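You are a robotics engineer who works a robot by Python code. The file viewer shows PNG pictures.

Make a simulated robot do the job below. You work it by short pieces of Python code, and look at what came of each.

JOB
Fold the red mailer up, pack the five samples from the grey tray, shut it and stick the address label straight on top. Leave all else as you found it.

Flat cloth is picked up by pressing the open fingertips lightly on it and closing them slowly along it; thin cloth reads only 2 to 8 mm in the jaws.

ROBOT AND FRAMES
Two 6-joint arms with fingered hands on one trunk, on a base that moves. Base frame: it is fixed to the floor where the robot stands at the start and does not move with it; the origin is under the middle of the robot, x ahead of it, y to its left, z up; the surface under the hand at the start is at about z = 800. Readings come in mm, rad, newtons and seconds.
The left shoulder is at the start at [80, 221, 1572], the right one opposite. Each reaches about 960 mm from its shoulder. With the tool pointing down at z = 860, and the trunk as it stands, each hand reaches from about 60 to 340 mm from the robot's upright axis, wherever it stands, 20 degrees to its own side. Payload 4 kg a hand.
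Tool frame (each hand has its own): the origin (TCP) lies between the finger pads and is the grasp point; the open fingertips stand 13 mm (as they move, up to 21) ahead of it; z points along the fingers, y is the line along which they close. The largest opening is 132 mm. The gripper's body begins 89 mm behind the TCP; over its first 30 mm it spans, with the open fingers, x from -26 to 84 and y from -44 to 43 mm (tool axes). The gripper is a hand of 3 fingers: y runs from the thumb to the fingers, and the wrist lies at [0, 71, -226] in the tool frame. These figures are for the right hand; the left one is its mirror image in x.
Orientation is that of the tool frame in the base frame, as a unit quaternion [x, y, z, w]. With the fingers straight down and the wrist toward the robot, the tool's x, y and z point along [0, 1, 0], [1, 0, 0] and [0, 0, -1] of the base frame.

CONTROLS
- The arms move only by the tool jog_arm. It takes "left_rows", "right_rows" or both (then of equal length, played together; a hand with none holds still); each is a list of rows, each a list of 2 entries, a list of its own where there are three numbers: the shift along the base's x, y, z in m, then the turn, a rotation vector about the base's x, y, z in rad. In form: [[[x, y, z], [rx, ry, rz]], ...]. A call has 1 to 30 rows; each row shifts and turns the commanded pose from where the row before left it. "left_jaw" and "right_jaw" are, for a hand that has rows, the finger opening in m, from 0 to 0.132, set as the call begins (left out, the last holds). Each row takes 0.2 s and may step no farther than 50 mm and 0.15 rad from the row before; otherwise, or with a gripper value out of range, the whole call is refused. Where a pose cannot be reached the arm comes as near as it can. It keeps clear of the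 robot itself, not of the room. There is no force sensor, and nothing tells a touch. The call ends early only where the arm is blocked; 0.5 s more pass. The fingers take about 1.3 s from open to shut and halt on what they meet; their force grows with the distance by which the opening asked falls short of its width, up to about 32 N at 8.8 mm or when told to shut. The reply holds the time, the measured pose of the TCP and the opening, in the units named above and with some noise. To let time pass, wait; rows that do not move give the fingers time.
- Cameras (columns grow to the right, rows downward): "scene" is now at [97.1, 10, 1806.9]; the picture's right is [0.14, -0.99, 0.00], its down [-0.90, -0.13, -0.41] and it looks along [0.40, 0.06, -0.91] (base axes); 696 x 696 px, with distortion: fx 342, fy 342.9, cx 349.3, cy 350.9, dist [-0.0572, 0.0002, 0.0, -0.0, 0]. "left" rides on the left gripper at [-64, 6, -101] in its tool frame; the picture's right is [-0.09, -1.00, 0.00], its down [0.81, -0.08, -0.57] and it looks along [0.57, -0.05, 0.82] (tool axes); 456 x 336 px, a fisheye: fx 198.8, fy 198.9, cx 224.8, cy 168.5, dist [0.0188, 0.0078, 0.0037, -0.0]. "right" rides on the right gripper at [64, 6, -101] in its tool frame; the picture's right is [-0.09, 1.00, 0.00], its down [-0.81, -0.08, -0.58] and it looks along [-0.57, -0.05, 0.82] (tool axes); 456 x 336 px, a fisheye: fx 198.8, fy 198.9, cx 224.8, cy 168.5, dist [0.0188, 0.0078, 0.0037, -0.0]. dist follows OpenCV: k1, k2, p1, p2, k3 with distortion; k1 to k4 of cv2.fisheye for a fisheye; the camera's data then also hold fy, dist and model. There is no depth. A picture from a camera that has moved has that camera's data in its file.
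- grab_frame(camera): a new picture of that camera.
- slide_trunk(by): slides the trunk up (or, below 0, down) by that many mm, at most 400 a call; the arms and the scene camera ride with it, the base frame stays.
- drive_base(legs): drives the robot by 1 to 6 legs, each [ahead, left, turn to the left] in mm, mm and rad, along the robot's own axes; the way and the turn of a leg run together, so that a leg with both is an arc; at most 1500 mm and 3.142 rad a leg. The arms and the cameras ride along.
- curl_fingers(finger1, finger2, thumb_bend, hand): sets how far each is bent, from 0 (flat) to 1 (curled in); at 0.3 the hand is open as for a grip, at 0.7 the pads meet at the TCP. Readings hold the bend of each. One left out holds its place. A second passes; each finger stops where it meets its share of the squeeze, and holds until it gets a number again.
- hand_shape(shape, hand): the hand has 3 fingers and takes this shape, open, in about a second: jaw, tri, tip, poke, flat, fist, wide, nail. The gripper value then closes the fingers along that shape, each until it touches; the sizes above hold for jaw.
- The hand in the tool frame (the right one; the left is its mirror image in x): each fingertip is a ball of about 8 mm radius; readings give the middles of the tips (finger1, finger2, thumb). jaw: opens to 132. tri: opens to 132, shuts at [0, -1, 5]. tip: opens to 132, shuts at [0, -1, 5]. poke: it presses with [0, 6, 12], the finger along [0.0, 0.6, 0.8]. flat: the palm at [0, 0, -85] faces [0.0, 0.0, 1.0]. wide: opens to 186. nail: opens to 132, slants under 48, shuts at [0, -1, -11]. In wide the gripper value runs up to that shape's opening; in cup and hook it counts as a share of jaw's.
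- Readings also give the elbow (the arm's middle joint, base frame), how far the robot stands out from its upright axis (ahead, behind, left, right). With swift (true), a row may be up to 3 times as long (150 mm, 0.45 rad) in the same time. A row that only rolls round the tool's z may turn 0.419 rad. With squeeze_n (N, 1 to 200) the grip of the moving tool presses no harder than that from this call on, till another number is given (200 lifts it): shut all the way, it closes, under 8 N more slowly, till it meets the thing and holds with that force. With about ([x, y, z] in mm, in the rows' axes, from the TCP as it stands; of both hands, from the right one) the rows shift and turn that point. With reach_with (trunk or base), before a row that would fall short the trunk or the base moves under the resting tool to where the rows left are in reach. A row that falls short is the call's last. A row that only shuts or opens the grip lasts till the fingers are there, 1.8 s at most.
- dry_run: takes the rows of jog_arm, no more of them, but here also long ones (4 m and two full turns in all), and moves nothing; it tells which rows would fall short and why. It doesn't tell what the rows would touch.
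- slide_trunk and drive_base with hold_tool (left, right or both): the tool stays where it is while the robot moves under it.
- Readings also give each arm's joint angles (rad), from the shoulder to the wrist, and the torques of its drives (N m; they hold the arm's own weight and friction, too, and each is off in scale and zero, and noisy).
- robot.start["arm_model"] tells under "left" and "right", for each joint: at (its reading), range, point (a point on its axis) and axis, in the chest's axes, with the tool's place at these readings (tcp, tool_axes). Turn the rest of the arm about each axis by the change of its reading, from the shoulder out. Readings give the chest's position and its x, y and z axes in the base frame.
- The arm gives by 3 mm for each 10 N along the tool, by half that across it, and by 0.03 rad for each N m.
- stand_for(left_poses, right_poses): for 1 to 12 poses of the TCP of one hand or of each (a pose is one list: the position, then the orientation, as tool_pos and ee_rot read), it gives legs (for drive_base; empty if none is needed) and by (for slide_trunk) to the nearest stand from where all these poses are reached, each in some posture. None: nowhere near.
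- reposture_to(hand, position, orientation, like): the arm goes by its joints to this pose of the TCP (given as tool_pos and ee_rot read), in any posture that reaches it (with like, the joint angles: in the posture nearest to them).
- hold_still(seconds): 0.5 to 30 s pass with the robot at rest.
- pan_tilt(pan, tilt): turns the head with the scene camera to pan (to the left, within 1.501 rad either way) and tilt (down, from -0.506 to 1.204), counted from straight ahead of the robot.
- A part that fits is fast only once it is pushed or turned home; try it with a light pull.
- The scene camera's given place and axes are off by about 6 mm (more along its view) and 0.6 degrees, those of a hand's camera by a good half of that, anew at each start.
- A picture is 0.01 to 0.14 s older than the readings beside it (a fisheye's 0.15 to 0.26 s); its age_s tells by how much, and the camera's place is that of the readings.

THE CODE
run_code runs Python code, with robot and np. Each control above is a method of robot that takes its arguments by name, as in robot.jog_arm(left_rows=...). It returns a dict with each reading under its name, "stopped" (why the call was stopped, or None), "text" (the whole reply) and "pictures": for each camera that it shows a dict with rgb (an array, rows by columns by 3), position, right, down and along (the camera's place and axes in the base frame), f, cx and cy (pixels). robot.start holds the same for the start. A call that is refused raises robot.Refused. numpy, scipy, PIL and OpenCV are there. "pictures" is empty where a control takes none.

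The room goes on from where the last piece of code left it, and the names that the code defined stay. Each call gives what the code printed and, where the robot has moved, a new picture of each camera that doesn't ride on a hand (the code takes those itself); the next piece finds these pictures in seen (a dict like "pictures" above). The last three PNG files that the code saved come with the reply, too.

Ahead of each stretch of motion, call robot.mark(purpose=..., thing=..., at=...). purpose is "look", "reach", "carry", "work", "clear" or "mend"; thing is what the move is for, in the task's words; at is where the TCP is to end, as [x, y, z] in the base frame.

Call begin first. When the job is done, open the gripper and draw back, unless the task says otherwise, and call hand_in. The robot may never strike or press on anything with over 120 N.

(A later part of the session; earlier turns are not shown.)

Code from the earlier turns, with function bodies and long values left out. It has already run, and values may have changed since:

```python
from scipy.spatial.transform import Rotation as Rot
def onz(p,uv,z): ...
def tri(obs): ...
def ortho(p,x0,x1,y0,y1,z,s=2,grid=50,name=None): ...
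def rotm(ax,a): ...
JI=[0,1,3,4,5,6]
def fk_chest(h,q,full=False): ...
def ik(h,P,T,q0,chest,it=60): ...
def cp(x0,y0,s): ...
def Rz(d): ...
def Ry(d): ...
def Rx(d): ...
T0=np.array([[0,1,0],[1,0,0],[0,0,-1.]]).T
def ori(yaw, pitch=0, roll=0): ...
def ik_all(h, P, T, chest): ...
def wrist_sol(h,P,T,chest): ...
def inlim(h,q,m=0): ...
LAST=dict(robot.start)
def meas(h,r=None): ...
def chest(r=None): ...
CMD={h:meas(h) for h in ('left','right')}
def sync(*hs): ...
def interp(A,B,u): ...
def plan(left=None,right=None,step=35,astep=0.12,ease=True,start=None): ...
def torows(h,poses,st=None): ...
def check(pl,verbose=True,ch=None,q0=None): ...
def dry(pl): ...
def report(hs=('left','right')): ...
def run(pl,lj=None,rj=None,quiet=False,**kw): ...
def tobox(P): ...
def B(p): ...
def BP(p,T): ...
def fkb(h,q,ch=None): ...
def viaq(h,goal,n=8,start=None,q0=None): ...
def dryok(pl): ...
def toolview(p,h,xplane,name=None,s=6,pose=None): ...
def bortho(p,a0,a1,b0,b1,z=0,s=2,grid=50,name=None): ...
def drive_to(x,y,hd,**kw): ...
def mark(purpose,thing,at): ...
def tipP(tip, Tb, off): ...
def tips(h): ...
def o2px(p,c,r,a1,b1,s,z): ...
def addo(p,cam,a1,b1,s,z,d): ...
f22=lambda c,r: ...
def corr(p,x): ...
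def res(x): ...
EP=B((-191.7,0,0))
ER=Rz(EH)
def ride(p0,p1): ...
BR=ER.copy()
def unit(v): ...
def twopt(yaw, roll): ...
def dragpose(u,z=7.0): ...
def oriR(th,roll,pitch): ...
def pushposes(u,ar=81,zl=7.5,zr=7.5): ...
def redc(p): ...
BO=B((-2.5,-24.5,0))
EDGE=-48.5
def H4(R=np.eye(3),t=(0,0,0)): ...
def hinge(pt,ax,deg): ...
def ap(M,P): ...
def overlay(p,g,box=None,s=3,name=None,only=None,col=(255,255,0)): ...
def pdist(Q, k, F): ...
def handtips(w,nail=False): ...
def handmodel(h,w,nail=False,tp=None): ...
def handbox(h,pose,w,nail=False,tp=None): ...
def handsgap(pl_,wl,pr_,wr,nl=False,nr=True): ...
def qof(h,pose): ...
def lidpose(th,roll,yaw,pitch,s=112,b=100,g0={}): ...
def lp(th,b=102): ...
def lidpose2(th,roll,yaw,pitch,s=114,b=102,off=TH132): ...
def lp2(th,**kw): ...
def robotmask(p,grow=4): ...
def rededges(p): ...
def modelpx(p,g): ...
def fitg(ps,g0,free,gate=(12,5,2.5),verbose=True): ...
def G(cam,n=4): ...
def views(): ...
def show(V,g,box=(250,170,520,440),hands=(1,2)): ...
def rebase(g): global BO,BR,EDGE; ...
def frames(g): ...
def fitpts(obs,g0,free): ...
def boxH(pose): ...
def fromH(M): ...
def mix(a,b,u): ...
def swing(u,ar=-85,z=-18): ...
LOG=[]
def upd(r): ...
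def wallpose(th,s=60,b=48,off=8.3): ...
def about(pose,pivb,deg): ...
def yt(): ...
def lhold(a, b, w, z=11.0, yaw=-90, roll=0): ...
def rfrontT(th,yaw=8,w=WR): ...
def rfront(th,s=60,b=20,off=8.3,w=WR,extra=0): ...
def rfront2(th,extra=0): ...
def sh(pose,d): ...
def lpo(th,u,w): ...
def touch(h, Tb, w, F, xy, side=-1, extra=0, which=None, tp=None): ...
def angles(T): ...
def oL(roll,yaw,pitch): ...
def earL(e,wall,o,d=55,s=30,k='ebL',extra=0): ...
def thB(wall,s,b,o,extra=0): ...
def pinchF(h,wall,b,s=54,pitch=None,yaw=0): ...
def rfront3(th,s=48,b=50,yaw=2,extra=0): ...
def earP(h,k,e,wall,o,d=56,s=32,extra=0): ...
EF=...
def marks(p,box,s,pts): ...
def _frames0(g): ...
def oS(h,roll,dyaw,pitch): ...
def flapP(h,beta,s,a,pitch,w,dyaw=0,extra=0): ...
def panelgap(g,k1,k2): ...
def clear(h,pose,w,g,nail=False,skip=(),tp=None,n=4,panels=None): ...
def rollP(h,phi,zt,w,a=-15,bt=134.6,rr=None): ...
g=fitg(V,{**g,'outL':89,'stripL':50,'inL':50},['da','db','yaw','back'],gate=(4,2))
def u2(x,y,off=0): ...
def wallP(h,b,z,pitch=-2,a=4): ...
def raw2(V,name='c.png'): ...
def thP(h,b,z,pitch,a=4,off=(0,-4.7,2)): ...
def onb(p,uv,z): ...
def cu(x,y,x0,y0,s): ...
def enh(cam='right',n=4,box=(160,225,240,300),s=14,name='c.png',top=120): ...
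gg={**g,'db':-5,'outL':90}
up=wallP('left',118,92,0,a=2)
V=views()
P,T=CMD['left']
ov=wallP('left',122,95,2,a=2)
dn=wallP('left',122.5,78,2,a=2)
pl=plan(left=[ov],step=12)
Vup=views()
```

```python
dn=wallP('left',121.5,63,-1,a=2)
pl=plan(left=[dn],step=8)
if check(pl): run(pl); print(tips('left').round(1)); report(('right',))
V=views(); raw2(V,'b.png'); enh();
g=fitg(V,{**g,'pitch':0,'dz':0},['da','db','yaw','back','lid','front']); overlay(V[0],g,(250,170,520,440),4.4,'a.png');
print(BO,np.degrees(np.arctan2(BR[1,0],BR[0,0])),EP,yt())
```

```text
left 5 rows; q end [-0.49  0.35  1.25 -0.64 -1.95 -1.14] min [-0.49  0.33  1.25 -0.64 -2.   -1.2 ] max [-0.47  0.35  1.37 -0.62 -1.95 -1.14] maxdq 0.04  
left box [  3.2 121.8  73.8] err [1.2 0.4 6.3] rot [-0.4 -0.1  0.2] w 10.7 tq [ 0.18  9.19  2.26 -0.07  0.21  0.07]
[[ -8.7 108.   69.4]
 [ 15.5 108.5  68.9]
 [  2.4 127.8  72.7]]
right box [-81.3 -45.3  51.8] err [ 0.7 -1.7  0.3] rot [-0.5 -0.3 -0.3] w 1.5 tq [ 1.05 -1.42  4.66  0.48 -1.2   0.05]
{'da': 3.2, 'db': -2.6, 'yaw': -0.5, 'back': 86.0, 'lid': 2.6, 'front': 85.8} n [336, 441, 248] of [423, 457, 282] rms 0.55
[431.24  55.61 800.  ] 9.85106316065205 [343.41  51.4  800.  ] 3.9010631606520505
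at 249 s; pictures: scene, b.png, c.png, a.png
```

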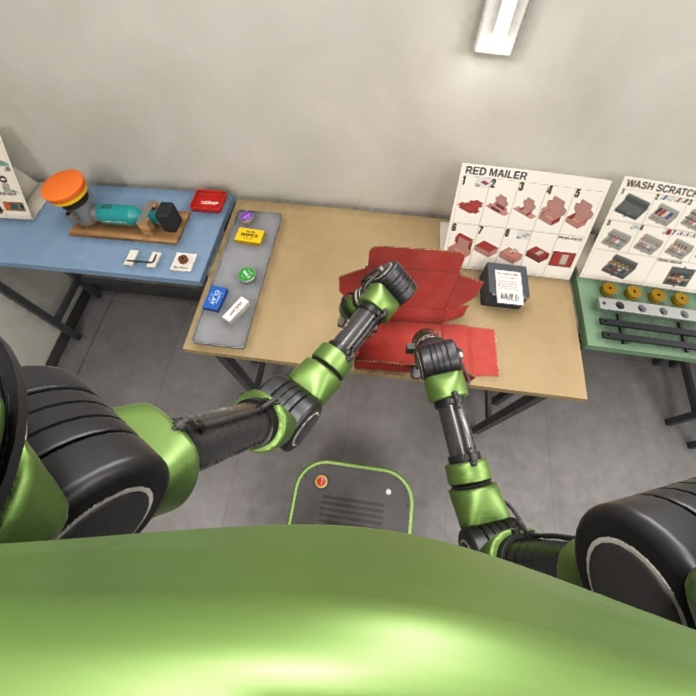

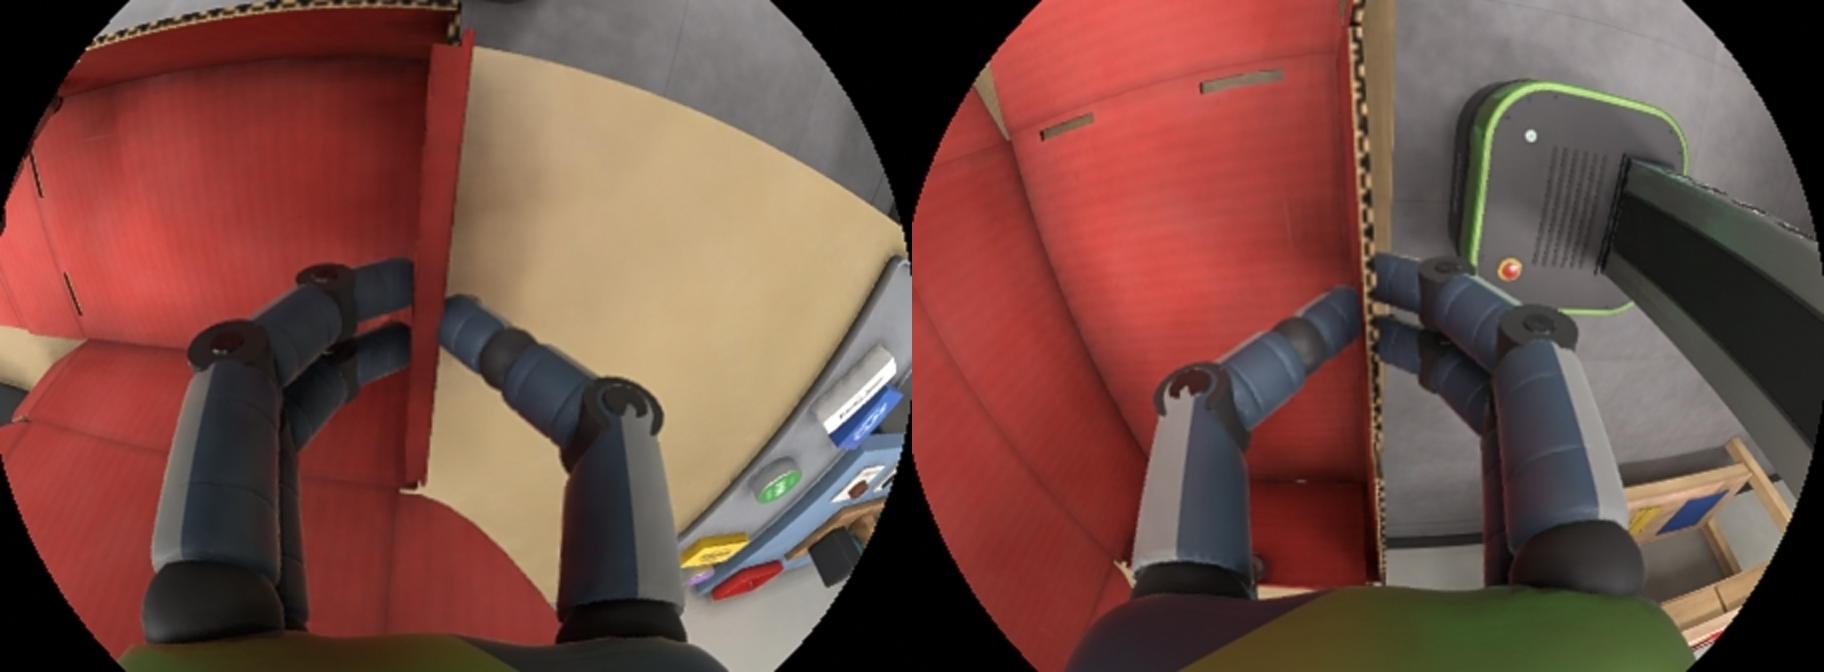

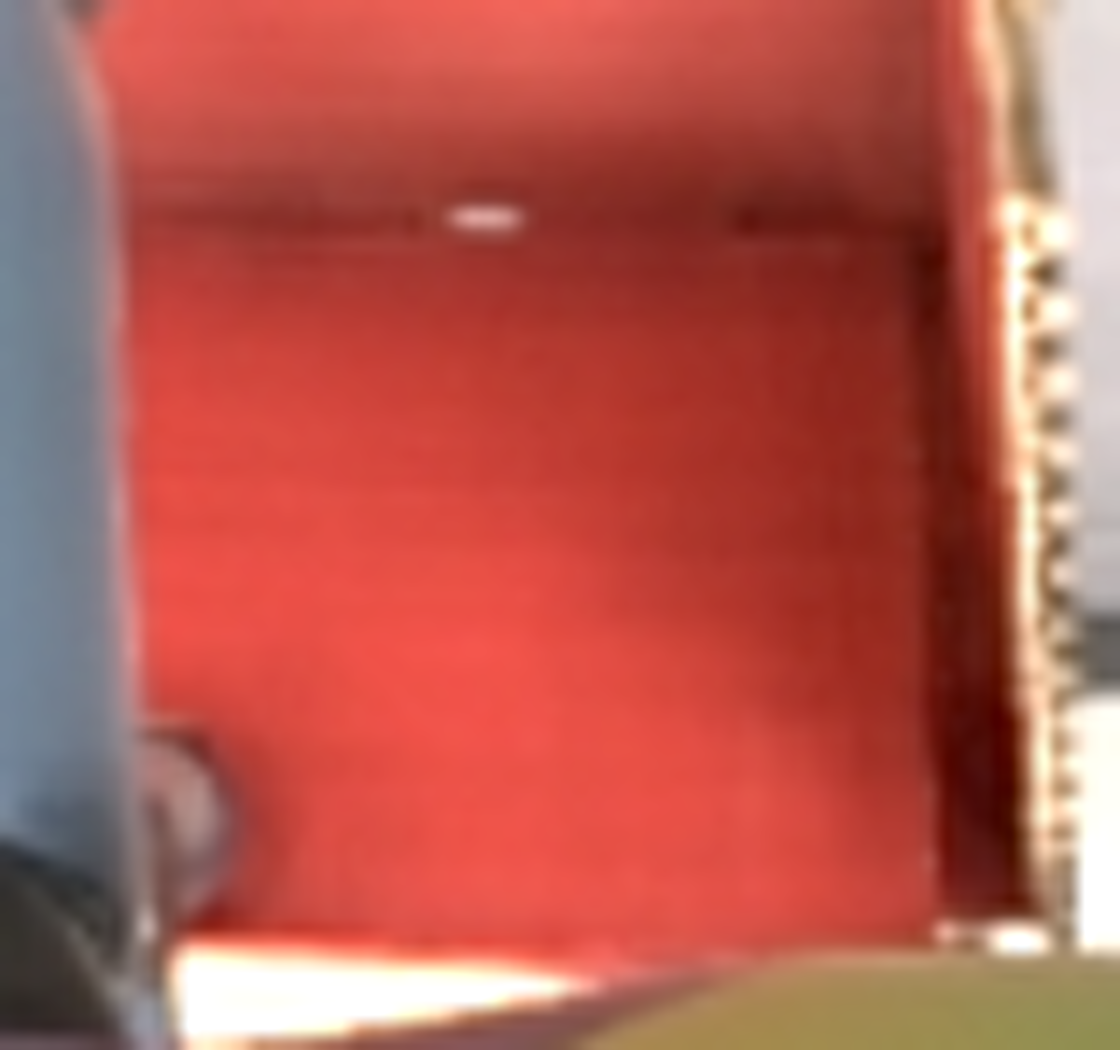

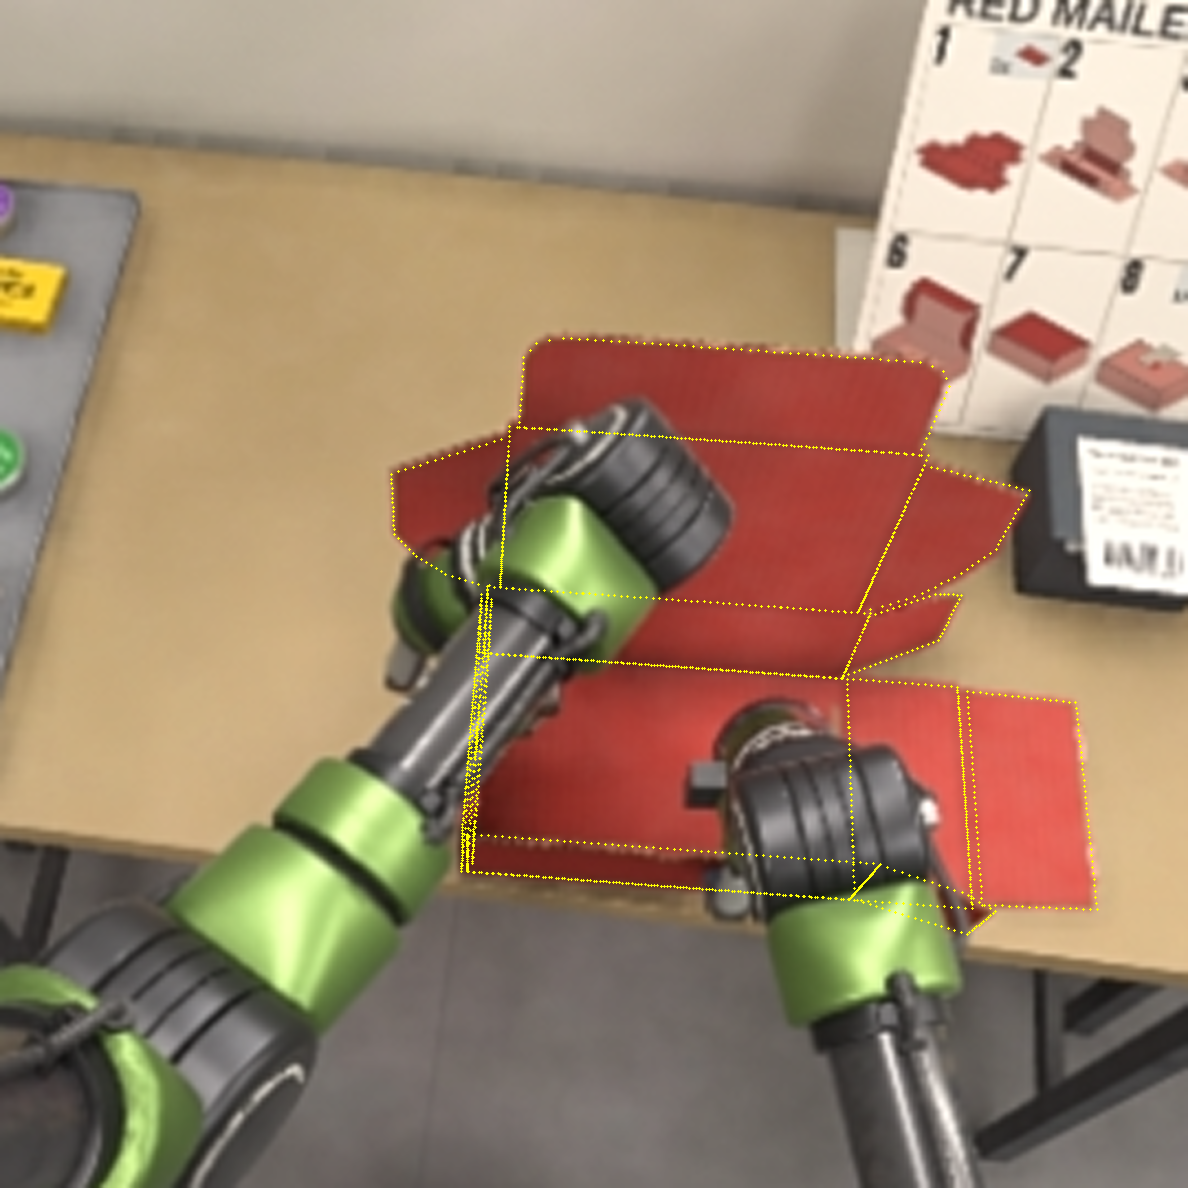

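```python
def ypr(T):
    Tb=BR.T@T; M=Tb@T0.T
    z=Tb[:,2]; y=Tb[:,1]
    e=Rot.from_matrix(M).as_euler('ZXY',degrees=True); return e[0],-e[2],e[1]
for i,l in enumerate(LOG):
    if l['clock']>150:
        P=np.array(l['left_tool_pos']); T=Rot.from_quat(l['left_ee_rot']).as_matrix()
        tp=tobox(np.array(l['left_fingertips'])@T.T+P)
        print(i,l['clock'],tobox(P).round(0),np.round(ypr(T)),'w',l['left_gripper_width'],'th',tp[2].round(0),'q',np.array(l['left_joint angles'])[JI].round(2),l['chest position'][2],l['robot x, y, heading'])
```

```text
24 151.1 [ 54.  87. 185.] [-112.   85.    3.] w 131.9 th [ 60.  89. 110.] q [ 0.02  0.51  0.95  0.75 -1.68 -1.92] 1460.2 [-98.5, 70.2, 0.106]
25 153.0 [ 36.  43. 128.] [-106.   62.    9.] w 130.8 th [54. 68. 63.] q [-0.16  0.3   1.34  0.39 -1.5  -1.65] 1460.8 [-98.5, 70.3, 0.106]
26 156.2 [ 26.  36. 116.] [-103.   56.   14.] w 130.9 th [49. 66. 56.] q [-0.21  0.21  1.45  0.27 -1.4  -1.56] 1460.4 [-98.6, 70.2, 0.104]
27 164.8 [ 25.  34. 112.] [-103.   57.   14.] w 131.3 th [50. 67. 49.] q [-0.21  0.21  1.43  0.28 -1.4  -1.57] 1460.4 [-98.5, 70.2, 0.106]
28 170.8 [ 26.  34. 112.] [-103.   57.   14.] w 131.9 th [49. 68. 48.] q [-0.21  0.21  1.43  0.28 -1.4  -1.57] 1460.5 [-98.5, 70.2, 0.106]
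29 176.8 [ 25.  35. 110.] [-103.   57.   14.] w 130.3 th [48. 68. 48.] q [-0.21  0.21  1.43  0.29 -1.39 -1.57] 1460.4 [-98.5, 70.2, 0.106]
30 178.8 [ 46.  89. 180.] [-112.   85.    3.] w 131.7 th [ 50.  90. 106.] q [ 0.02  0.48  0.99  0.75 -1.69 -1.92] 1461.8 [-98.5, 70.2, 0.106]
31 180.8 [ 90. 115. 186.] [-108.   98.   13.] w 131.7 th [102.  97. 115.] q [ 0.11  0.86  0.13  1.01 -1.43 -2.44] 1460.3 [-98.5, 70.2, 0.106]
32 181.7 [ 90. 114. 186.] [-108.   98.   13.] w 131.7 th [102.  97. 115.] q [ 0.11  0.86  0.13  1.   -1.43 -2.44] 1460.4 [-98.5, 70.2, 0.106]
33 186.5 [ 91. 114. 186.] [-108.   98.   13.] w 131.7 th [102.  96. 115.] q [ 0.11  0.87  0.12  1.   -1.43 -2.44] 1460.4 [-98.5, 70.2, 0.106]
34 188.9 [ 91. 114. 186.] [-108.   98.   13.] w 131.7 th [102.  96. 115.] q [ 0.11  0.87  0.12  1.   -1.42 -2.44] 1461.2 [-98.5, 70.2, 0.106]
35 190.1 [ 91. 114. 186.] [-108.   98.   13.] w 131.7 th [102.  96. 115.] q [ 0.11  0.87  0.12  1.   -1.43 -2.44] 1461.3 [-98.5, 70.2, 0.106]
36 192.2 [ 64. 143. 189.] [-103.   90.   30.] w 131.7 th [ 99. 130. 124.] q [ 0.17  0.37  1.09  0.99 -1.46 -2.27] 1459.8 [-98.5, 70.2, 0.106]
37 194.6 [ 63. 176.  95.] [-103.   79.   37.] w 131.7 th [108. 176.  36.] q [ 0.24  0.33  0.96  0.95 -1.21 -2.53] 1460.6 [-98.5, 70.2, 0.106]
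38 196.9 [  5.  90. 105.] [-73.  74.  16.] w 131.9 th [ 19. 112.  35.] q [-0.08 -0.11  1.63  0.48 -1.06 -1.34] 1460.4 [-98.5, 70.2, 0.106]
39 198.4 [ 41.  42. 105.] [-55.  79.  23.] w 130.3 th [59. 67. 37.] q [-0.32 -0.1   1.56  0.14 -0.69 -0.79] 1460.4 [-98.5, 70.2, 0.106]
40 203.4 [ 40.  43. 104.] [-55.  79.  23.] w 130.3 th [58. 67. 36.] q [-0.32 -0.1   1.56  0.15 -0.69 -0.8 ] 1460.4 [-98.5, 70.2, 0.106]
41 205.1 [ 13. 136. 106.] [-80.  76.  12.] w 131.9 th [ 25. 152.  33.] q [ 0.1  -0.    1.52  0.62 -1.27 -1.61] 1460.4 [-98.5, 70.2, 0.106]
42 207.7 [-121.  160.  108.] [-64.  76.  -0.] w 131.9 th [-127.  172.   33.] q [ 0.18 -0.42  1.89  0.62 -1.3  -1.36] 1461.8 [-98.5, 70.2, 0.106]
43 210.8 [-66.  61. 108.] [-114.   80.    0.] w 131.9 th [-63.  68.  34.] q [-0.08  0.2   1.24  0.67 -1.64 -1.87] 1460.5 [-98.5, 70.2, 0.106]
44 213.8 [-66.  61. 108.] [-114.   80.    0.] w 131.1 th [-63.  68.  34.] q [-0.08  0.2   1.24  0.67 -1.64 -1.87] 1460.5 [-98.5, 70.2, 0.106]
45 215.5 [-40. 132. 108.] [-86.  76.   0.] w 131.7 th [-41. 145.  34.] q [ 0.11 -0.02  1.54  0.63 -1.52 -1.58] 1460.8 [-98.5, 70.2, 0.106]
46 217.8 [-110.  284.   37.] [-82.  84.  -0.] w 80.1 th [-110.  284.  -13.] q [ 0.64 -0.03  1.24  0.68 -1.59 -2.12] 1460.3 [-98.5, 70.2, 0.106]
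47 220.4 [-49. 248. 108.] [-85.  88.   0.] w 80.1 th [-49. 245.  59.] q [ 0.48  0.05  1.34  0.79 -1.67 -1.92] 1461.3 [-98.5, 70.2, 0.106]
48 222.6 [-16. 146. 100.] [-90.  97.  -0.] w 80.6 th [-16. 137.  50.] q [ 0.22  0.18  1.03  0.98 -1.5  -1.95] 1461.3 [-98.5, 70.2, 0.106]
49 226.8 [  5. 104.  76.] [-90.  21.   0.] w 50.7 th [  5. 134.  61.] q [-0.37  0.24  1.46 -0.31 -1.83 -1.2 ] 1461.1 [-98.5, 70.2, 0.106]
50 228.5 [  4. 100.  49.] [-90.  -2.  -0.] w 50.0 th [  4. 134.  47.] q [-0.54  0.39  1.12 -0.62 -1.92 -1.06] 1459.8 [-98.5, 70.2, 0.106]
51 229.1 [  4. 102.  47.] [-90.  -2.  -0.] w 50.0 th [  4. 135.  45.] q [-0.53  0.39  1.12 -0.62 -1.91 -1.06] 1459.8 [-98.5, 70.2, 0.106]
52 229.8 [  4. 109.  42.] [-90.  -2.  -0.] w 45.0 th [  4. 137.  40.] q [-0.52  0.38  1.12 -0.62 -1.9  -1.07] 1459.8 [-98.5, 70.2, 0.106]
53 230.6 [  3. 113.  42.] [-90.  -2.  -0.] w 37.7 th [  3. 135.  41.] q [-0.52  0.38  1.13 -0.62 -1.89 -1.07] 1459.8 [-98.5, 70.2, 0.106]
54 231.4 [  2. 116.  41.] [-90.  -2.  -0.] w 30.5 th [  3. 136.  39.] q [-0.51  0.37  1.13 -0.63 -1.89 -1.08] 1459.8 [-98.5, 70.2, 0.106]
55 233.9 [  4. 116.  41.] [-90.  -2.  -0.] w 22.3 th [  3. 129.  40.] q [-0.5   0.37  1.14 -0.62 -1.89 -1.08] 1460.6 [-98.5, 70.2, 0.106]
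56 235.7 [  5. 120.  42.] [-90.  12.   0.] w 13.8 th [  6. 127.  40.] q [-0.41  0.27  1.32 -0.44 -1.81 -1.16] 1460.1 [-98.5, 70.3, 0.106]
57 237.2 [  5. 118.  39.] [-90.  -2.   0.] w 13.2 th [  5. 127.  37.] q [-0.51  0.37  1.13 -0.63 -1.88 -1.07] 1460.3 [-98.5, 70.2, 0.106]
58 238.8 [  3. 119.  16.] [-90.  -0.  -0.] w 17.4 th [  5. 131.  15.] q [-0.49  0.37  1.06 -0.6  -1.81 -1.04] 1460.2 [-98.5, 70.2, 0.106]
59 239.5 [  5. 119.  15.] [-90.  -0.  -0.] w 15.5 th [  5. 127.  15.] q [-0.49  0.37  1.07 -0.6  -1.81 -1.04] 1461.0 [-98.5, 70.2, 0.106]
60 242.3 [ -2. 102.  40.] [-90.  -3.  -1.] w 51.0 th [ -2. 136.  39.] q [-0.55  0.4   1.09 -0.63 -1.91 -1.04] 1461.0 [-98.5, 70.2, 0.106]
61 243.6 [  1. 118.  90.] [-90.   0.  -0.] w 50.6 th [  1. 153.  86.] q [-0.5   0.33  1.35 -0.64 -2.01 -1.19] 1461.0 [-98.5, 70.2, 0.106]
62 245.8 [  1. 123.  76.] [-90.   0.  -0.] w 11.3 th [  1. 133.  72.] q [-0.49  0.33  1.31 -0.63 -1.97 -1.17] 1461.0 [-98.5, 70.2, 0.106]
63 247.2 [  3. 120.  96.] [-90.   2.   0.] w 8.8 th [  3. 124.  93.] q [-0.48  0.31  1.4  -0.62 -2.   -1.21] 1461.0 [-98.5, 70.2, 0.106]
64 248.7 [  3. 122.  74.] [-90.  -1.   0.] w 10.7 th [  2. 128.  73.] q [-0.49  0.34  1.28 -0.64 -1.96 -1.15] 1461.0 [-98.4, 70.3, 0.106]
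at 249 s; pictures: none, as the robot has not moved
```

```python
rebase(g)
BO0,BR0=BO.copy(),BR.copy()
def setbox(fw,lat,yaw=0):
    global BO,BR
    x,y,hd=LAST['robot x, y, heading']; BO=np.array([x,y,800.])+ER@np.array([fw,lat,0]); BR=ER@Rz(yaw)
print('now',((BO0-np.array([-98.5,70.2,800]))@ER).round(1),'edge fw',((EP-np.array([-98.5,70.2,800]))@ER).round(1))
mir=lambda o:(o[0],-o[1],o[2])
EBR=[(-27,87,(38,-102,88),66,-7),(-10,87,(35,-101,87),63,-2),(10,87,(29,-98,85),59,0),(35,87,(22,-93,82),57,0),(60,87,(18,-88,78),56,0),(85,86,(16,-82,74),56,0),(110,85,(17,-75,70),56,0),(135,85,(21,-68,68),56,0),(152,85,(25,-63,66),56,0),(163,85,(27,-61,65),56,0)]
def Rposes():
    o=[('eb%d'%e,earP('right','ebR',e,wl,mir(oo),d=d,extra=x),132) for e,wl,oo,d,x in EBR]
    o+=[('ef%d'%e,earP('right','efR',e,87,mir(oo),d=d,extra=x),132) for e,oo,d,x in EF]
    o+=[('fl%d'%b,flapP('right',b,s,a,p,80,dy),80) for b,s,a,p,dy in [(0,141,-69,84,6),(30,132,-35,88,4),(45,118,-30,90,3),(60,106,-24,92,2),(75,97,-19,94,1),(86,91,-16,96,0),(89.5,50,-15,97,0)]]
    o+=[('ro%d'%p,rollP('right',p,z,50,a=0)[0],50) for p,z in [(5,66),(40,66),(80,62),(100,58),(120,53),(133,46)]]
    o+=[('w',wallP('right',119,35,-2,0),10),('wlow',wallP('right',119,13,0,0),10),('wtop',wallP('right',119,85,0,0),10)]
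    return o
def qbest(h,ps,dz=0):
    c=chest(); so=[s for s in wrist_sol(h,*ps,(c[0]+[0,0,dz],c[1]))]
    if not so: return None
    so=[s for s in so if inlim(h,s)] or so
    return min(so,key=lambda s:abs(s[4]))[JI]
for fw,lat,dz in [(493,70,0),(493,70,40)]:
    setbox(fw,lat); print('---',fw,lat,dz)
    for n,ps,w in Rposes(): print(n,np.round(qbest('right',ps,dz),2))
    for yaw,pit in [(-90,10),(-135,0),(-170,0)]:
        lp_=tipP((0,65,11),ori(yaw,pit),(0,0,4.5)); print('L',yaw,np.round(qbest('left',lp_,dz),2),clear('left',lp_,0,g,n=3,skip=('f1tip','f2tip','thtip')),min((handsgap(lp_,0,ps,w,nr=False),n) for n,ps,w in Rposes()))
BO,BR=BO0.copy(),BR0.copy()
```

```text
now [528.8 -71.8   0. ] edge fw [437.6 -64.5   0. ]
--- 493 70 0
eb-27 [ 0.2   0.42  0.8   0.96 -1.22 -2.63]
eb-10 [ 0.22  0.34  0.94  0.92 -1.28 -2.53]
eb10 [ 0.23  0.25  1.08  0.87 -1.33 -2.36]
eb35 [ 0.21  0.16  1.24  0.81 -1.35 -2.14]
eb60 [ 0.15  0.05  1.41  0.73 -1.32 -1.93]
eb85 [ 0.06 -0.03  1.54  0.65 -1.25 -1.71]
eb110 [-0.06 -0.1   1.63  0.54 -1.12 -1.47]
eb135 [-0.17 -0.14  1.64  0.45 -0.93 -1.27]
eb152 [-0.26 -0.15  1.62  0.34 -0.78 -1.1 ]
eb163 [-0.29 -0.14  1.59  0.28 -0.72 -1.01]
ef-18 [ 0.24 -0.39  1.86  0.63 -1.39 -1.49]
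ef-5 [ 0.24 -0.32  1.81  0.63 -1.43 -1.5 ]
ef20 [ 0.22 -0.22  1.74  0.63 -1.47 -1.53]
ef45 [ 0.18 -0.1   1.63  0.63 -1.54 -1.6 ]
ef70 [ 0.12  0.    1.52  0.62 -1.58 -1.67]
ef95 [ 0.06  0.09  1.41  0.64 -1.61 -1.74]
ef120 [-0.    0.16  1.31  0.64 -1.64 -1.82]
ef142 [-0.05  0.2   1.24  0.64 -1.67 -1.89]
ef161 [-0.09  0.22  1.21  0.65 -1.69 -1.94]
fl0 [ 0.53  0.08  1.13  0.68 -1.58 -2.12]
fl30 [ 0.45  0.11  1.26  0.77 -1.71 -1.98]
fl45 [ 0.39  0.09  1.31  0.82 -1.71 -1.91]
fl60 [ 0.32  0.09  1.32  0.86 -1.69 -1.87]
fl75 [ 0.26  0.1   1.29  0.91 -1.66 -1.85]
fl86 [ 0.22  0.12  1.24  0.94 -1.63 -1.86]
fl89 [ 0.21  0.18  1.03  0.96 -1.54 -1.99]
ro5 [ 0.15  0.15  1.19  0.8  -1.53 -1.84]
ro40 [-0.03  0.09  1.53  0.35 -1.61 -1.53]
ro80 [-0.28  0.14  1.59 -0.11 -1.76 -1.31]
ro100 [-0.4   0.19  1.52 -0.32 -1.83 -1.24]
ro120 [-0.51  0.26  1.37 -0.53 -1.9  -1.16]
ro133 [-0.58  0.32  1.23 -0.64 -1.92 -1.11]
w [-0.55  0.3   1.23 -0.65 -1.89 -1.12]
wlow [-0.53  0.3   1.18 -0.61 -1.82 -1.09]
wtop [-0.53  0.27  1.42 -0.65 -2.   -1.23]
L -90 [-0.27  0.14  1.41 -0.51 -1.68 -1.33] [('inL/thmid', -7.2), ('stripL/thprox', -6.1), ('ebL/thmid', -1.8)] ((-54, 'wrist', 'wrist'), 'ro133')
L -135 [-0.35  0.03  1.52 -0.65 -1.28 -1.9 ] [('inL/thmid', 11.4), ('base/f1mid', 14.3), ('ebL/thmid', 14.5)] ((-46, 'wrist', 'wrist'), 'ro133')
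L -170 [-0.27 -0.05  1.61 -0.35 -0.94 -2.58] [('base/f1mid', 14.3), ('table/f1mid', 17.3), ('outL/cam', 26.5)] ((-8, 'wrist', 'wrist'), 'ro133')
--- 493 70 40
eb-27 [ 0.2   0.58  0.38  1.06 -1.08 -2.87]
eb-10 [ 0.22  0.43  0.67  0.97 -1.17 -2.69]
eb10 [ 0.23  0.32  0.86  0.9  -1.23 -2.49]
eb35 [ 0.21  0.2   1.06  0.83 -1.26 -2.25]
eb60 [ 0.15  0.09  1.25  0.76 -1.23 -2.02]
eb85 [ 0.06 -0.01  1.39  0.68 -1.15 -1.79]
eb110 [-0.06 -0.08  1.48  0.57 -1.02 -1.54]
eb135 [-0.17 -0.12  1.49  0.49 -0.82 -1.34]
eb152 [-0.26 -0.12  1.47  0.39 -0.67 -1.16]
eb163 [-0.29 -0.11  1.44  0.33 -0.6  -1.07]
ef-18 [ 0.25 -0.36  1.72  0.64 -1.3  -1.56]
ef-5 [ 0.24 -0.3   1.67  0.64 -1.34 -1.57]
ef20 [ 0.22 -0.2   1.6   0.64 -1.38 -1.6 ]
ef45 [ 0.18 -0.08  1.49  0.63 -1.44 -1.67]
ef70 [ 0.12  0.03  1.37  0.63 -1.48 -1.74]
ef95 [ 0.06  0.12  1.25  0.64 -1.51 -1.82]
ef120 [-0.    0.19  1.15  0.64 -1.54 -1.9 ]
ef142 [-0.05  0.24  1.07  0.64 -1.56 -1.97]
ef161 [-0.09  0.26  1.03  0.64 -1.58 -2.03]
fl0 [ 0.53  0.16  0.89  0.69 -1.46 -2.22]
fl30 [ 0.45  0.16  1.07  0.76 -1.61 -2.08]
fl45 [ 0.39  0.13  1.13  0.81 -1.62 -2.01]
fl60 [ 0.32  0.13  1.14  0.86 -1.61 -1.98]
fl75 [ 0.26  0.15  1.11  0.9  -1.58 -1.96]
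fl86 [ 0.22  0.17  1.05  0.94 -1.55 -1.98]
fl89 [ 0.21  0.27  0.76  0.97 -1.44 -2.13]
ro5 [ 0.15  0.21  1.    0.81 -1.43 -1.94]
ro40 [-0.03  0.11  1.4   0.35 -1.5  -1.57]
ro80 [-0.28  0.14  1.47 -0.11 -1.64 -1.3 ]
ro100 [-0.4   0.19  1.4  -0.31 -1.72 -1.2 ]
ro120 [-0.51  0.27  1.24 -0.51 -1.79 -1.1 ]
ro133 [-0.58  0.35  1.07 -0.61 -1.82 -1.03]
w [-0.55  0.33  1.07 -0.62 -1.79 -1.04]
wlow [-0.53  0.33  1.   -0.59 -1.71 -1.01]
wtop [-0.53  0.28  1.29 -0.63 -1.91 -1.15]
L -90 [-0.27  0.16  1.26 -0.5  -1.57 -1.27] [('inL/thmid', -7.2), ('stripL/thprox', -6.1), ('ebL/thmid', -1.8)] ((-54, 'wrist', 'wrist'), 'ro133')
L -135 [-0.35  0.05  1.37 -0.68 -1.18 -1.82] [('inL/thmid', 11.4), ('base/f1mid', 14.3), ('ebL/thmid', 14.5)] ((-46, 'wrist', 'wrist'), 'ro133')
L -170 [-0.27 -0.03  1.47 -0.39 -0.82 -2.52] [('base/f1mid', 14.3), ('table/f1mid', 17.3), ('outL/cam', 26.5)] ((-8, 'wrist', 'wrist'), 'ro133')
at 249 s; pictures: none, as the robot has not moved
```

```python
setbox(493,70); RP=Rposes(); gg={**g,'db':-2.5}
for yaw,pit,rol,a,b in [(-179,0,0,-5,75),(-179,0,8,-5,72),(-179,0,-8,-5,72),(-165,0,-10,0,65),(-165,0,10,0,65),(-150,5,-10,0,60),(-150,5,10,0,60),(-135,10,-12,0,55),(-135,10,12,0,55),(-90,18,0,0,35)]:
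    lp_=tipP((a,b,11),ori(yaw,pit,rol),(0,0,4.5)); print(yaw,pit,rol,a,b,np.round(qbest('left',lp_,10),2),clear('left',lp_,0,gg,n=3,skip=('f1tip','f2tip','thtip')),min((handsgap(lp_,0,ps,w,nr=False),n) for n,ps,w in RP),tobox(lp_[0]+lp_[1]@[0,71,-226]).round(0))
print()
for (n,ps,w) in RP[:19]:
    gg=dict(g)
    if n[:2]=='eb': gg['ebR']=int(n[2:])
    else: gg['ebR']=95; gg['efR']=int(n[2:])
    print(n,clear('right',ps,w,gg,n=4))
BO,BR=BO0.copy(),BR0.copy()
```

```text
-179 0 0 -5 75 [-0.22 -0.08  1.6  -0.2  -0.85 -2.83] [('base/f1mid', 14.3), ('inL/f1prox', 15.3), ('stripL/f1prox', 15.6)] ((11, 'wrist', 'wrist'), 'ro133') [-76.  74. 242.]
-179 0 8 -5 72 [-0.13 -0.09  1.61  0.01 -0.81 -2.94] [('stripL/f1prox', 8.7), ('inL/f1prox', 8.7), ('efL/f1prox', 12.0)] ((35, 'wrist', 'wrist'), 'ro133') [-77. 103. 239.]
-179 0 -8 -5 72 [-0.31 -0.05  1.57 -0.4  -0.91 -2.71] [('base/f2mid', 12.5), ('table/f2mid', 15.5), ('front/f1mid', 24.1)] ((-13, 'wrist', 'wrist'), 'ro133') [-75.  39. 239.]
-165 0 -10 0 65 [-0.37  0.02  1.49 -0.59 -1.06 -2.39] [('base/f2mid', 12.0), ('table/f2mid', 15.0), ('back/thmid', 28.0)] ((-41, 'wrist', 'wrist'), 'ro133') [-58.   8. 238.]
-165 0 10 0 65 [-0.19 -0.09  1.61 -0.22 -0.83 -2.54] [('base/f1mid', 12.0), ('table/f1mid', 15.0), ('inL/thprox', 17.7)] ((22, 'wrist', 'wrist'), 'ro133') [-79.  85. 238.]
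-150 5 -10 0 60 [-0.36  0.12  1.39 -0.59 -1.26 -2.19] [('base/thmid', 12.2), ('table/thmid', 15.2), ('lid/palm', 21.2)] ((-72, 'wrist', 'wrist'), 'ro133') [-23.  -1. 243.]
-150 5 10 0 60 [-0.22 -0.05  1.58 -0.35 -0.99 -2.23] [('base/thmid', 12.2), ('inL/thprox', 12.6), ('stripL/thprox', 12.6)] ((1, 'wrist', 'wrist'), 'ro133') [-64.  70. 243.]
-135 10 -12 0 55 [-0.33  0.22  1.26 -0.56 -1.44 -2.01] [('base/thmid', 10.0), ('lid/palm', 10.2), ('table/thmid', 13.0)] ((-78, 'wrist', 'wrist'), 'ro133') [ 14.  -1. 245.]
-135 10 12 0 55 [-0.22 -0.03  1.56 -0.37 -1.1  -1.98] [('inL/thprox', 5.6), ('stripL/thprox', 5.7), ('ebL/thprox', 9.1)] ((-5, 'wrist', 'wrist'), 'ro133') [-56.  69. 245.]
-90 18 0 0 35 [-0.26  0.14  1.38 -0.37 -1.62 -1.31] [('base/thmid', 6.7), ('table/thmid', 9.7), ('stripL/thprox', 12.0)] ((-51, 'wrist', 'wrist'), 'ro133') [  0.  39. 252.]

eb-27 [('ebR/thmid', -0.8), ('table/thtip', 23.1), ('dustR/f2mid', 34.5), ('outR/thtip', 45.1)]
eb-10 [('ebR/thmid', -1.2), ('table/thtip', 24.3), ('outR/thtip', 29.4), ('stripR/thtip', 34.1)]
eb10 [('ebR/thtip', -0.6), ('outR/thtip', 22.5), ('table/thtip', 25.5), ('stripR/thtip', 26.3)]
eb35 [('ebR/thtip', -0.5), ('outR/thtip', 23.7), ('table/thtip', 26.7), ('stripR/thmid', 29.2)]
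eb60 [('ebR/thtip', -0.3), ('outR/thtip', 24.7), ('table/thtip', 27.7), ('stripR/thmid', 35.2)]
eb85 [('ebR/thtip', -0.0), ('outR/thtip', 26.2), ('base/thtip', 27.8), ('table/thtip', 29.2)]
eb110 [('ebR/thtip', -0.2), ('base/thtip', 27.2), ('outR/thtip', 29.5), ('table/thtip', 30.2)]
eb135 [('ebR/thtip', -0.4), ('front/cam', 20.8), ('efR/cam', 22.1), ('base/thtip', 26.4)]
eb152 [('ebR/thtip', -0.5), ('front/cam', 11.3), ('efR/cam', 16.0), ('back/thtip', 24.2)]
eb163 [('ebR/thtip', -0.5), ('front/cam', 8.3), ('back/thtip', 15.1), ('efR/cam', 18.9)]
ef-18 [('efR/thtip', 6.3), ('outR/thtip', 38.0), ('stripR/thtip', 45.7), ('inR/thtip', 48.8)]
ef-5 [('efR/thtip', 0.3), ('outR/thtip', 26.1), ('stripR/thtip', 33.0), ('inR/thtip', 36.2)]
ef20 [('efR/thtip', -0.6), ('outR/thtip', 23.0), ('stripR/thtip', 28.9), ('table/thtip', 29.5)]
ef45 [('efR/thtip', -0.5), ('outR/thtip', 24.1), ('table/thtip', 27.1), ('stripR/thmid', 33.3)]
ef70 [('efR/thtip', -0.2), ('outR/thtip', 25.0), ('table/thtip', 28.0), ('base/thtip', 32.8)]
ef95 [('efR/thtip', 0.1), ('ebR/thtip', 25.0), ('outR/thtip', 25.4), ('base/thtip', 25.4)]
ef120 [('efR/thtip', 0.3), ('ebR/thmid', 21.6), ('base/thtip', 25.2), ('table/thtip', 28.2)]
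ef142 [('efR/thtip', 0.5), ('ebR/thmid', 21.4), ('base/thtip', 24.6), ('table/thtip', 27.6)]
ef161 [('efR/thtip', 0.6), ('front/thtip', 18.1), ('base/thtip', 23.9), ('ebR/thprox', 25.9)]
at 249 s; pictures: none, as the robot has not moved
```

```python
Rup=sh(CMD['right'],(-3,-10,62))
Lm=meas('left'); Lrel=(tobox(CMD['left'][0])+[0,0,6.0],BR.T@CMD['left'][1])
mark('clear','let go of the front wall',Rup[0])
pl=plan(right=[Rup],left=[BP(*Lrel)],step=25); pl={h:[CMD[h]]+p for h,p in pl.items()}
if check(pl): run(pl,rj=40)
setbox(493,70); Lend=BP(*Lrel); BO1,BR1=BO.copy(),BR.copy(); BO,BR=BO0.copy(),BR0.copy()
print(tobox(Lend[0]))
mark('carry','slide the red mailer clear of the printer',Lend[0])
pl=plan(left=[Lend],step=22)
if check(pl) and dryok(pl):
    BO,BR=BO1.copy(),BR1.copy(); run(pl)
V=views(); g=fitg(V,g,['da','db','yaw','back','lid','front','pitch']); show(V,g,(220,170,490,440))
```

```text
left 5 rows; q end [-0.49  0.35  1.26 -0.64 -1.96 -1.15] min [-0.49  0.35  1.24 -0.64 -1.96 -1.15] max [-0.49  0.35  1.26 -0.64 -1.95 -1.14] maxdq 0.01  
right 5 rows; q end [-0.29 -0.18  2.02 -0.13 -1.15 -2.95] min [-0.32 -0.19  1.83 -0.16 -1.15 -2.95] max [-0.29 -0.18  2.02 -0.13 -0.98 -2.89] maxdq 0.06  
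left box [ -2.1 123.1  75.3] err [ 0.2 -0.8  1.8] rot [-0.2  0.2  0.1] w 10.2 tq [-1.26 12.49  6.48 -0.51 -0.39 -0.13]
right box [-90.6 -55.4 108. ] err [-2.7 -3.6 -5.5] rot [-0.5  0.2 -0.3] w 40.7 tq [ 1.59  5.94  9.35 -0.09  0.44  0.04]
[-22.19 267.5   73.5 ]
left 8 rows; q end [-0.23  0.11  1.58 -0.72 -1.83 -1.47] min [-0.48  0.11  1.3  -0.72 -1.96 -1.47] max [-0.23  0.32  1.58 -0.65 -1.83 -1.18] maxdq 0.06  
left box [ -1.8 122.7  73.5] err [ 0.6 -1.2  0. ] rot [-0.1 -0.2  0.1] w 10.2 tq [ 1.91  7.21  4.13 -0.95  0.08 -0.18]
{'da': -0.1, 'db': -2.3, 'yaw': -0.1, 'back': 85.8, 'lid': 1.8, 'front': 86.8, 'pitch': 1.1} n [296, 433, 570] of [388, 451, 586] rms 0.47
at 253 s; pictures: scene, a.png, b.png
```

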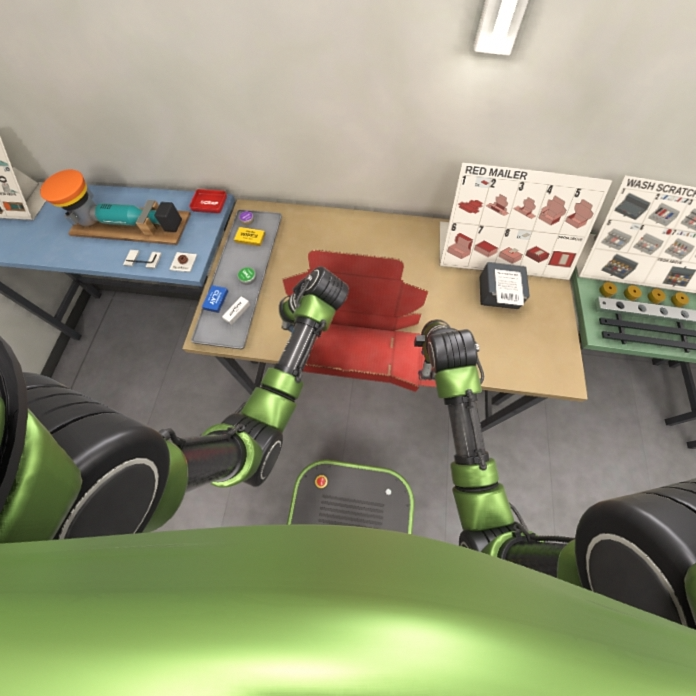

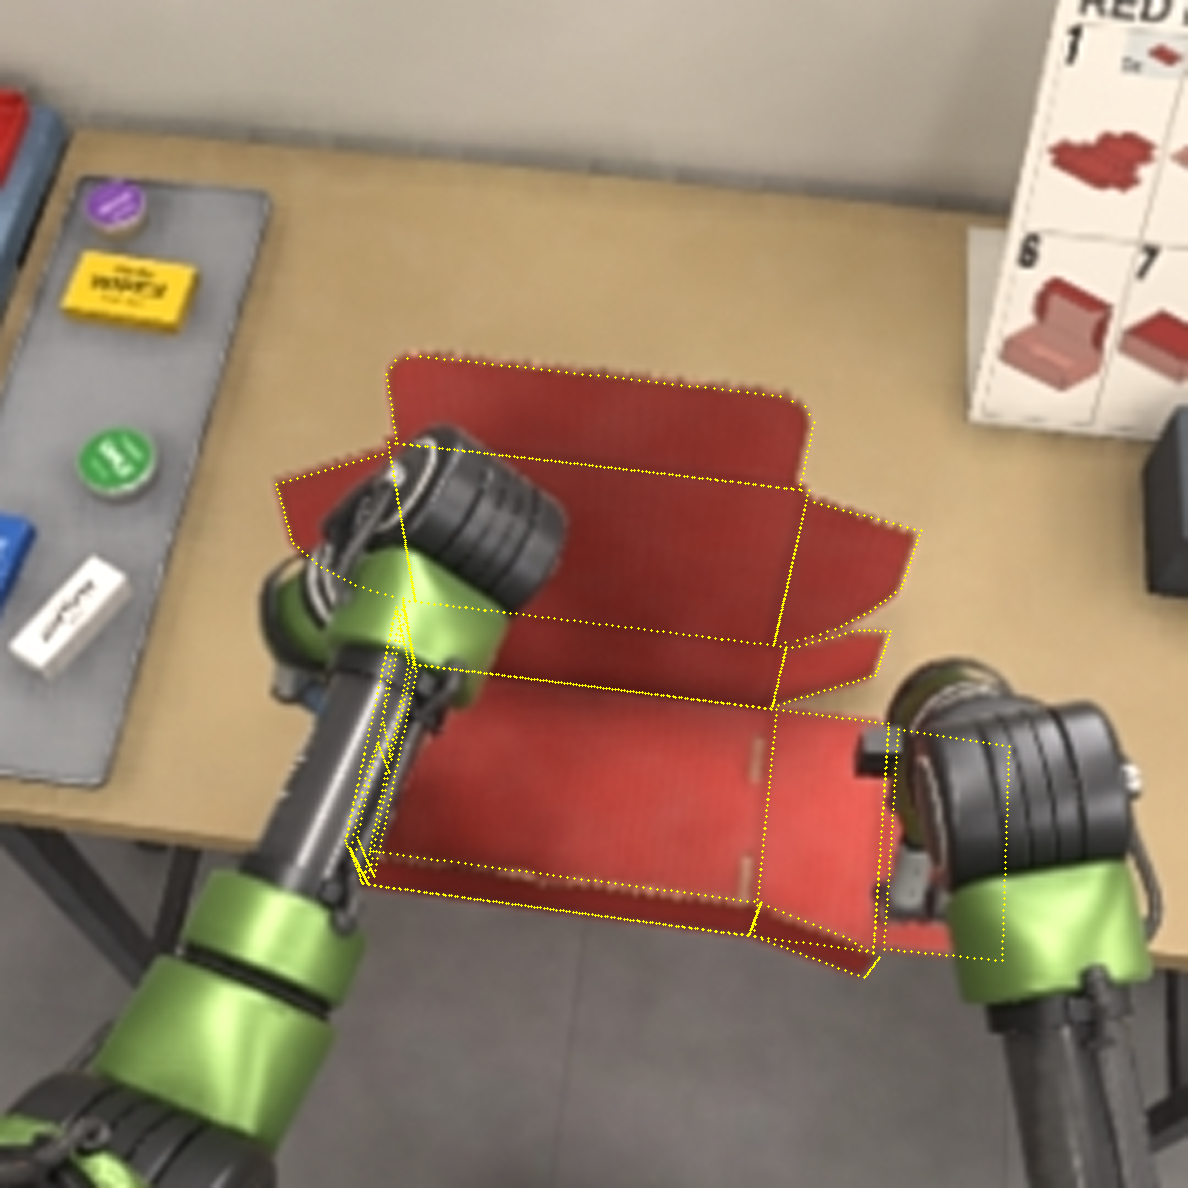

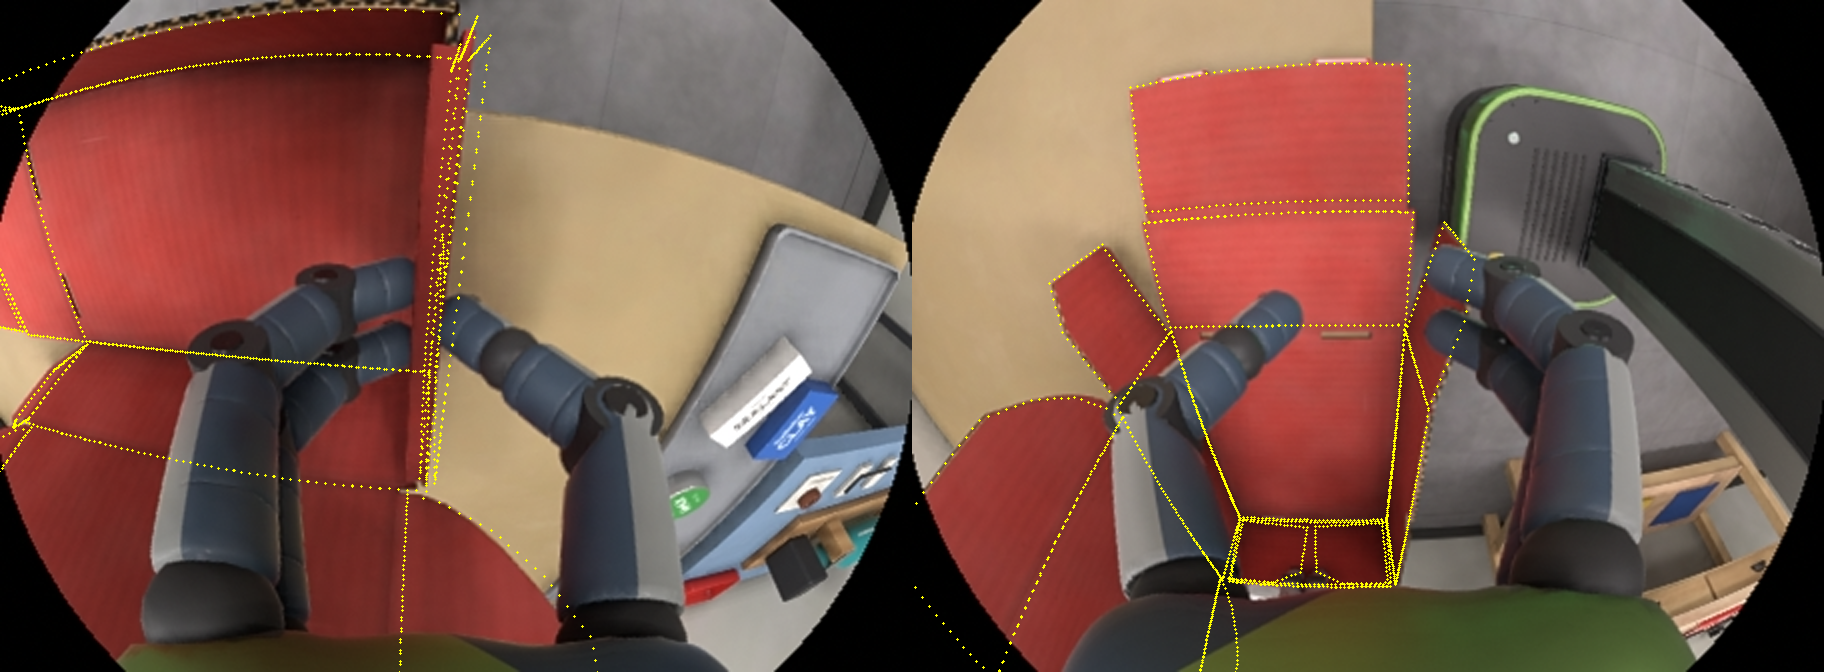

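```python
sync('right'); g['pitch']=0; rebase(g)
bortho(V[2],-130,130,-310,-90,3,4,20,'a.png')
g=fitg(V,g,['da','db','yaw','ebR','efR','dustR','back','lid','front']); print(EDGE)
```

```text
{'da': -0.1, 'db': 0.1, 'yaw': 0.2, 'ebR': -24.4, 'efR': -14.3, 'dustR': 0.6, 'back': 83.7, 'lid': 5.6, 'front': 86.2} n [296, 429, 570] of [388, 451, 586] rms 0.42
-55.92583018621159
at 253 s; pictures: a.png
```

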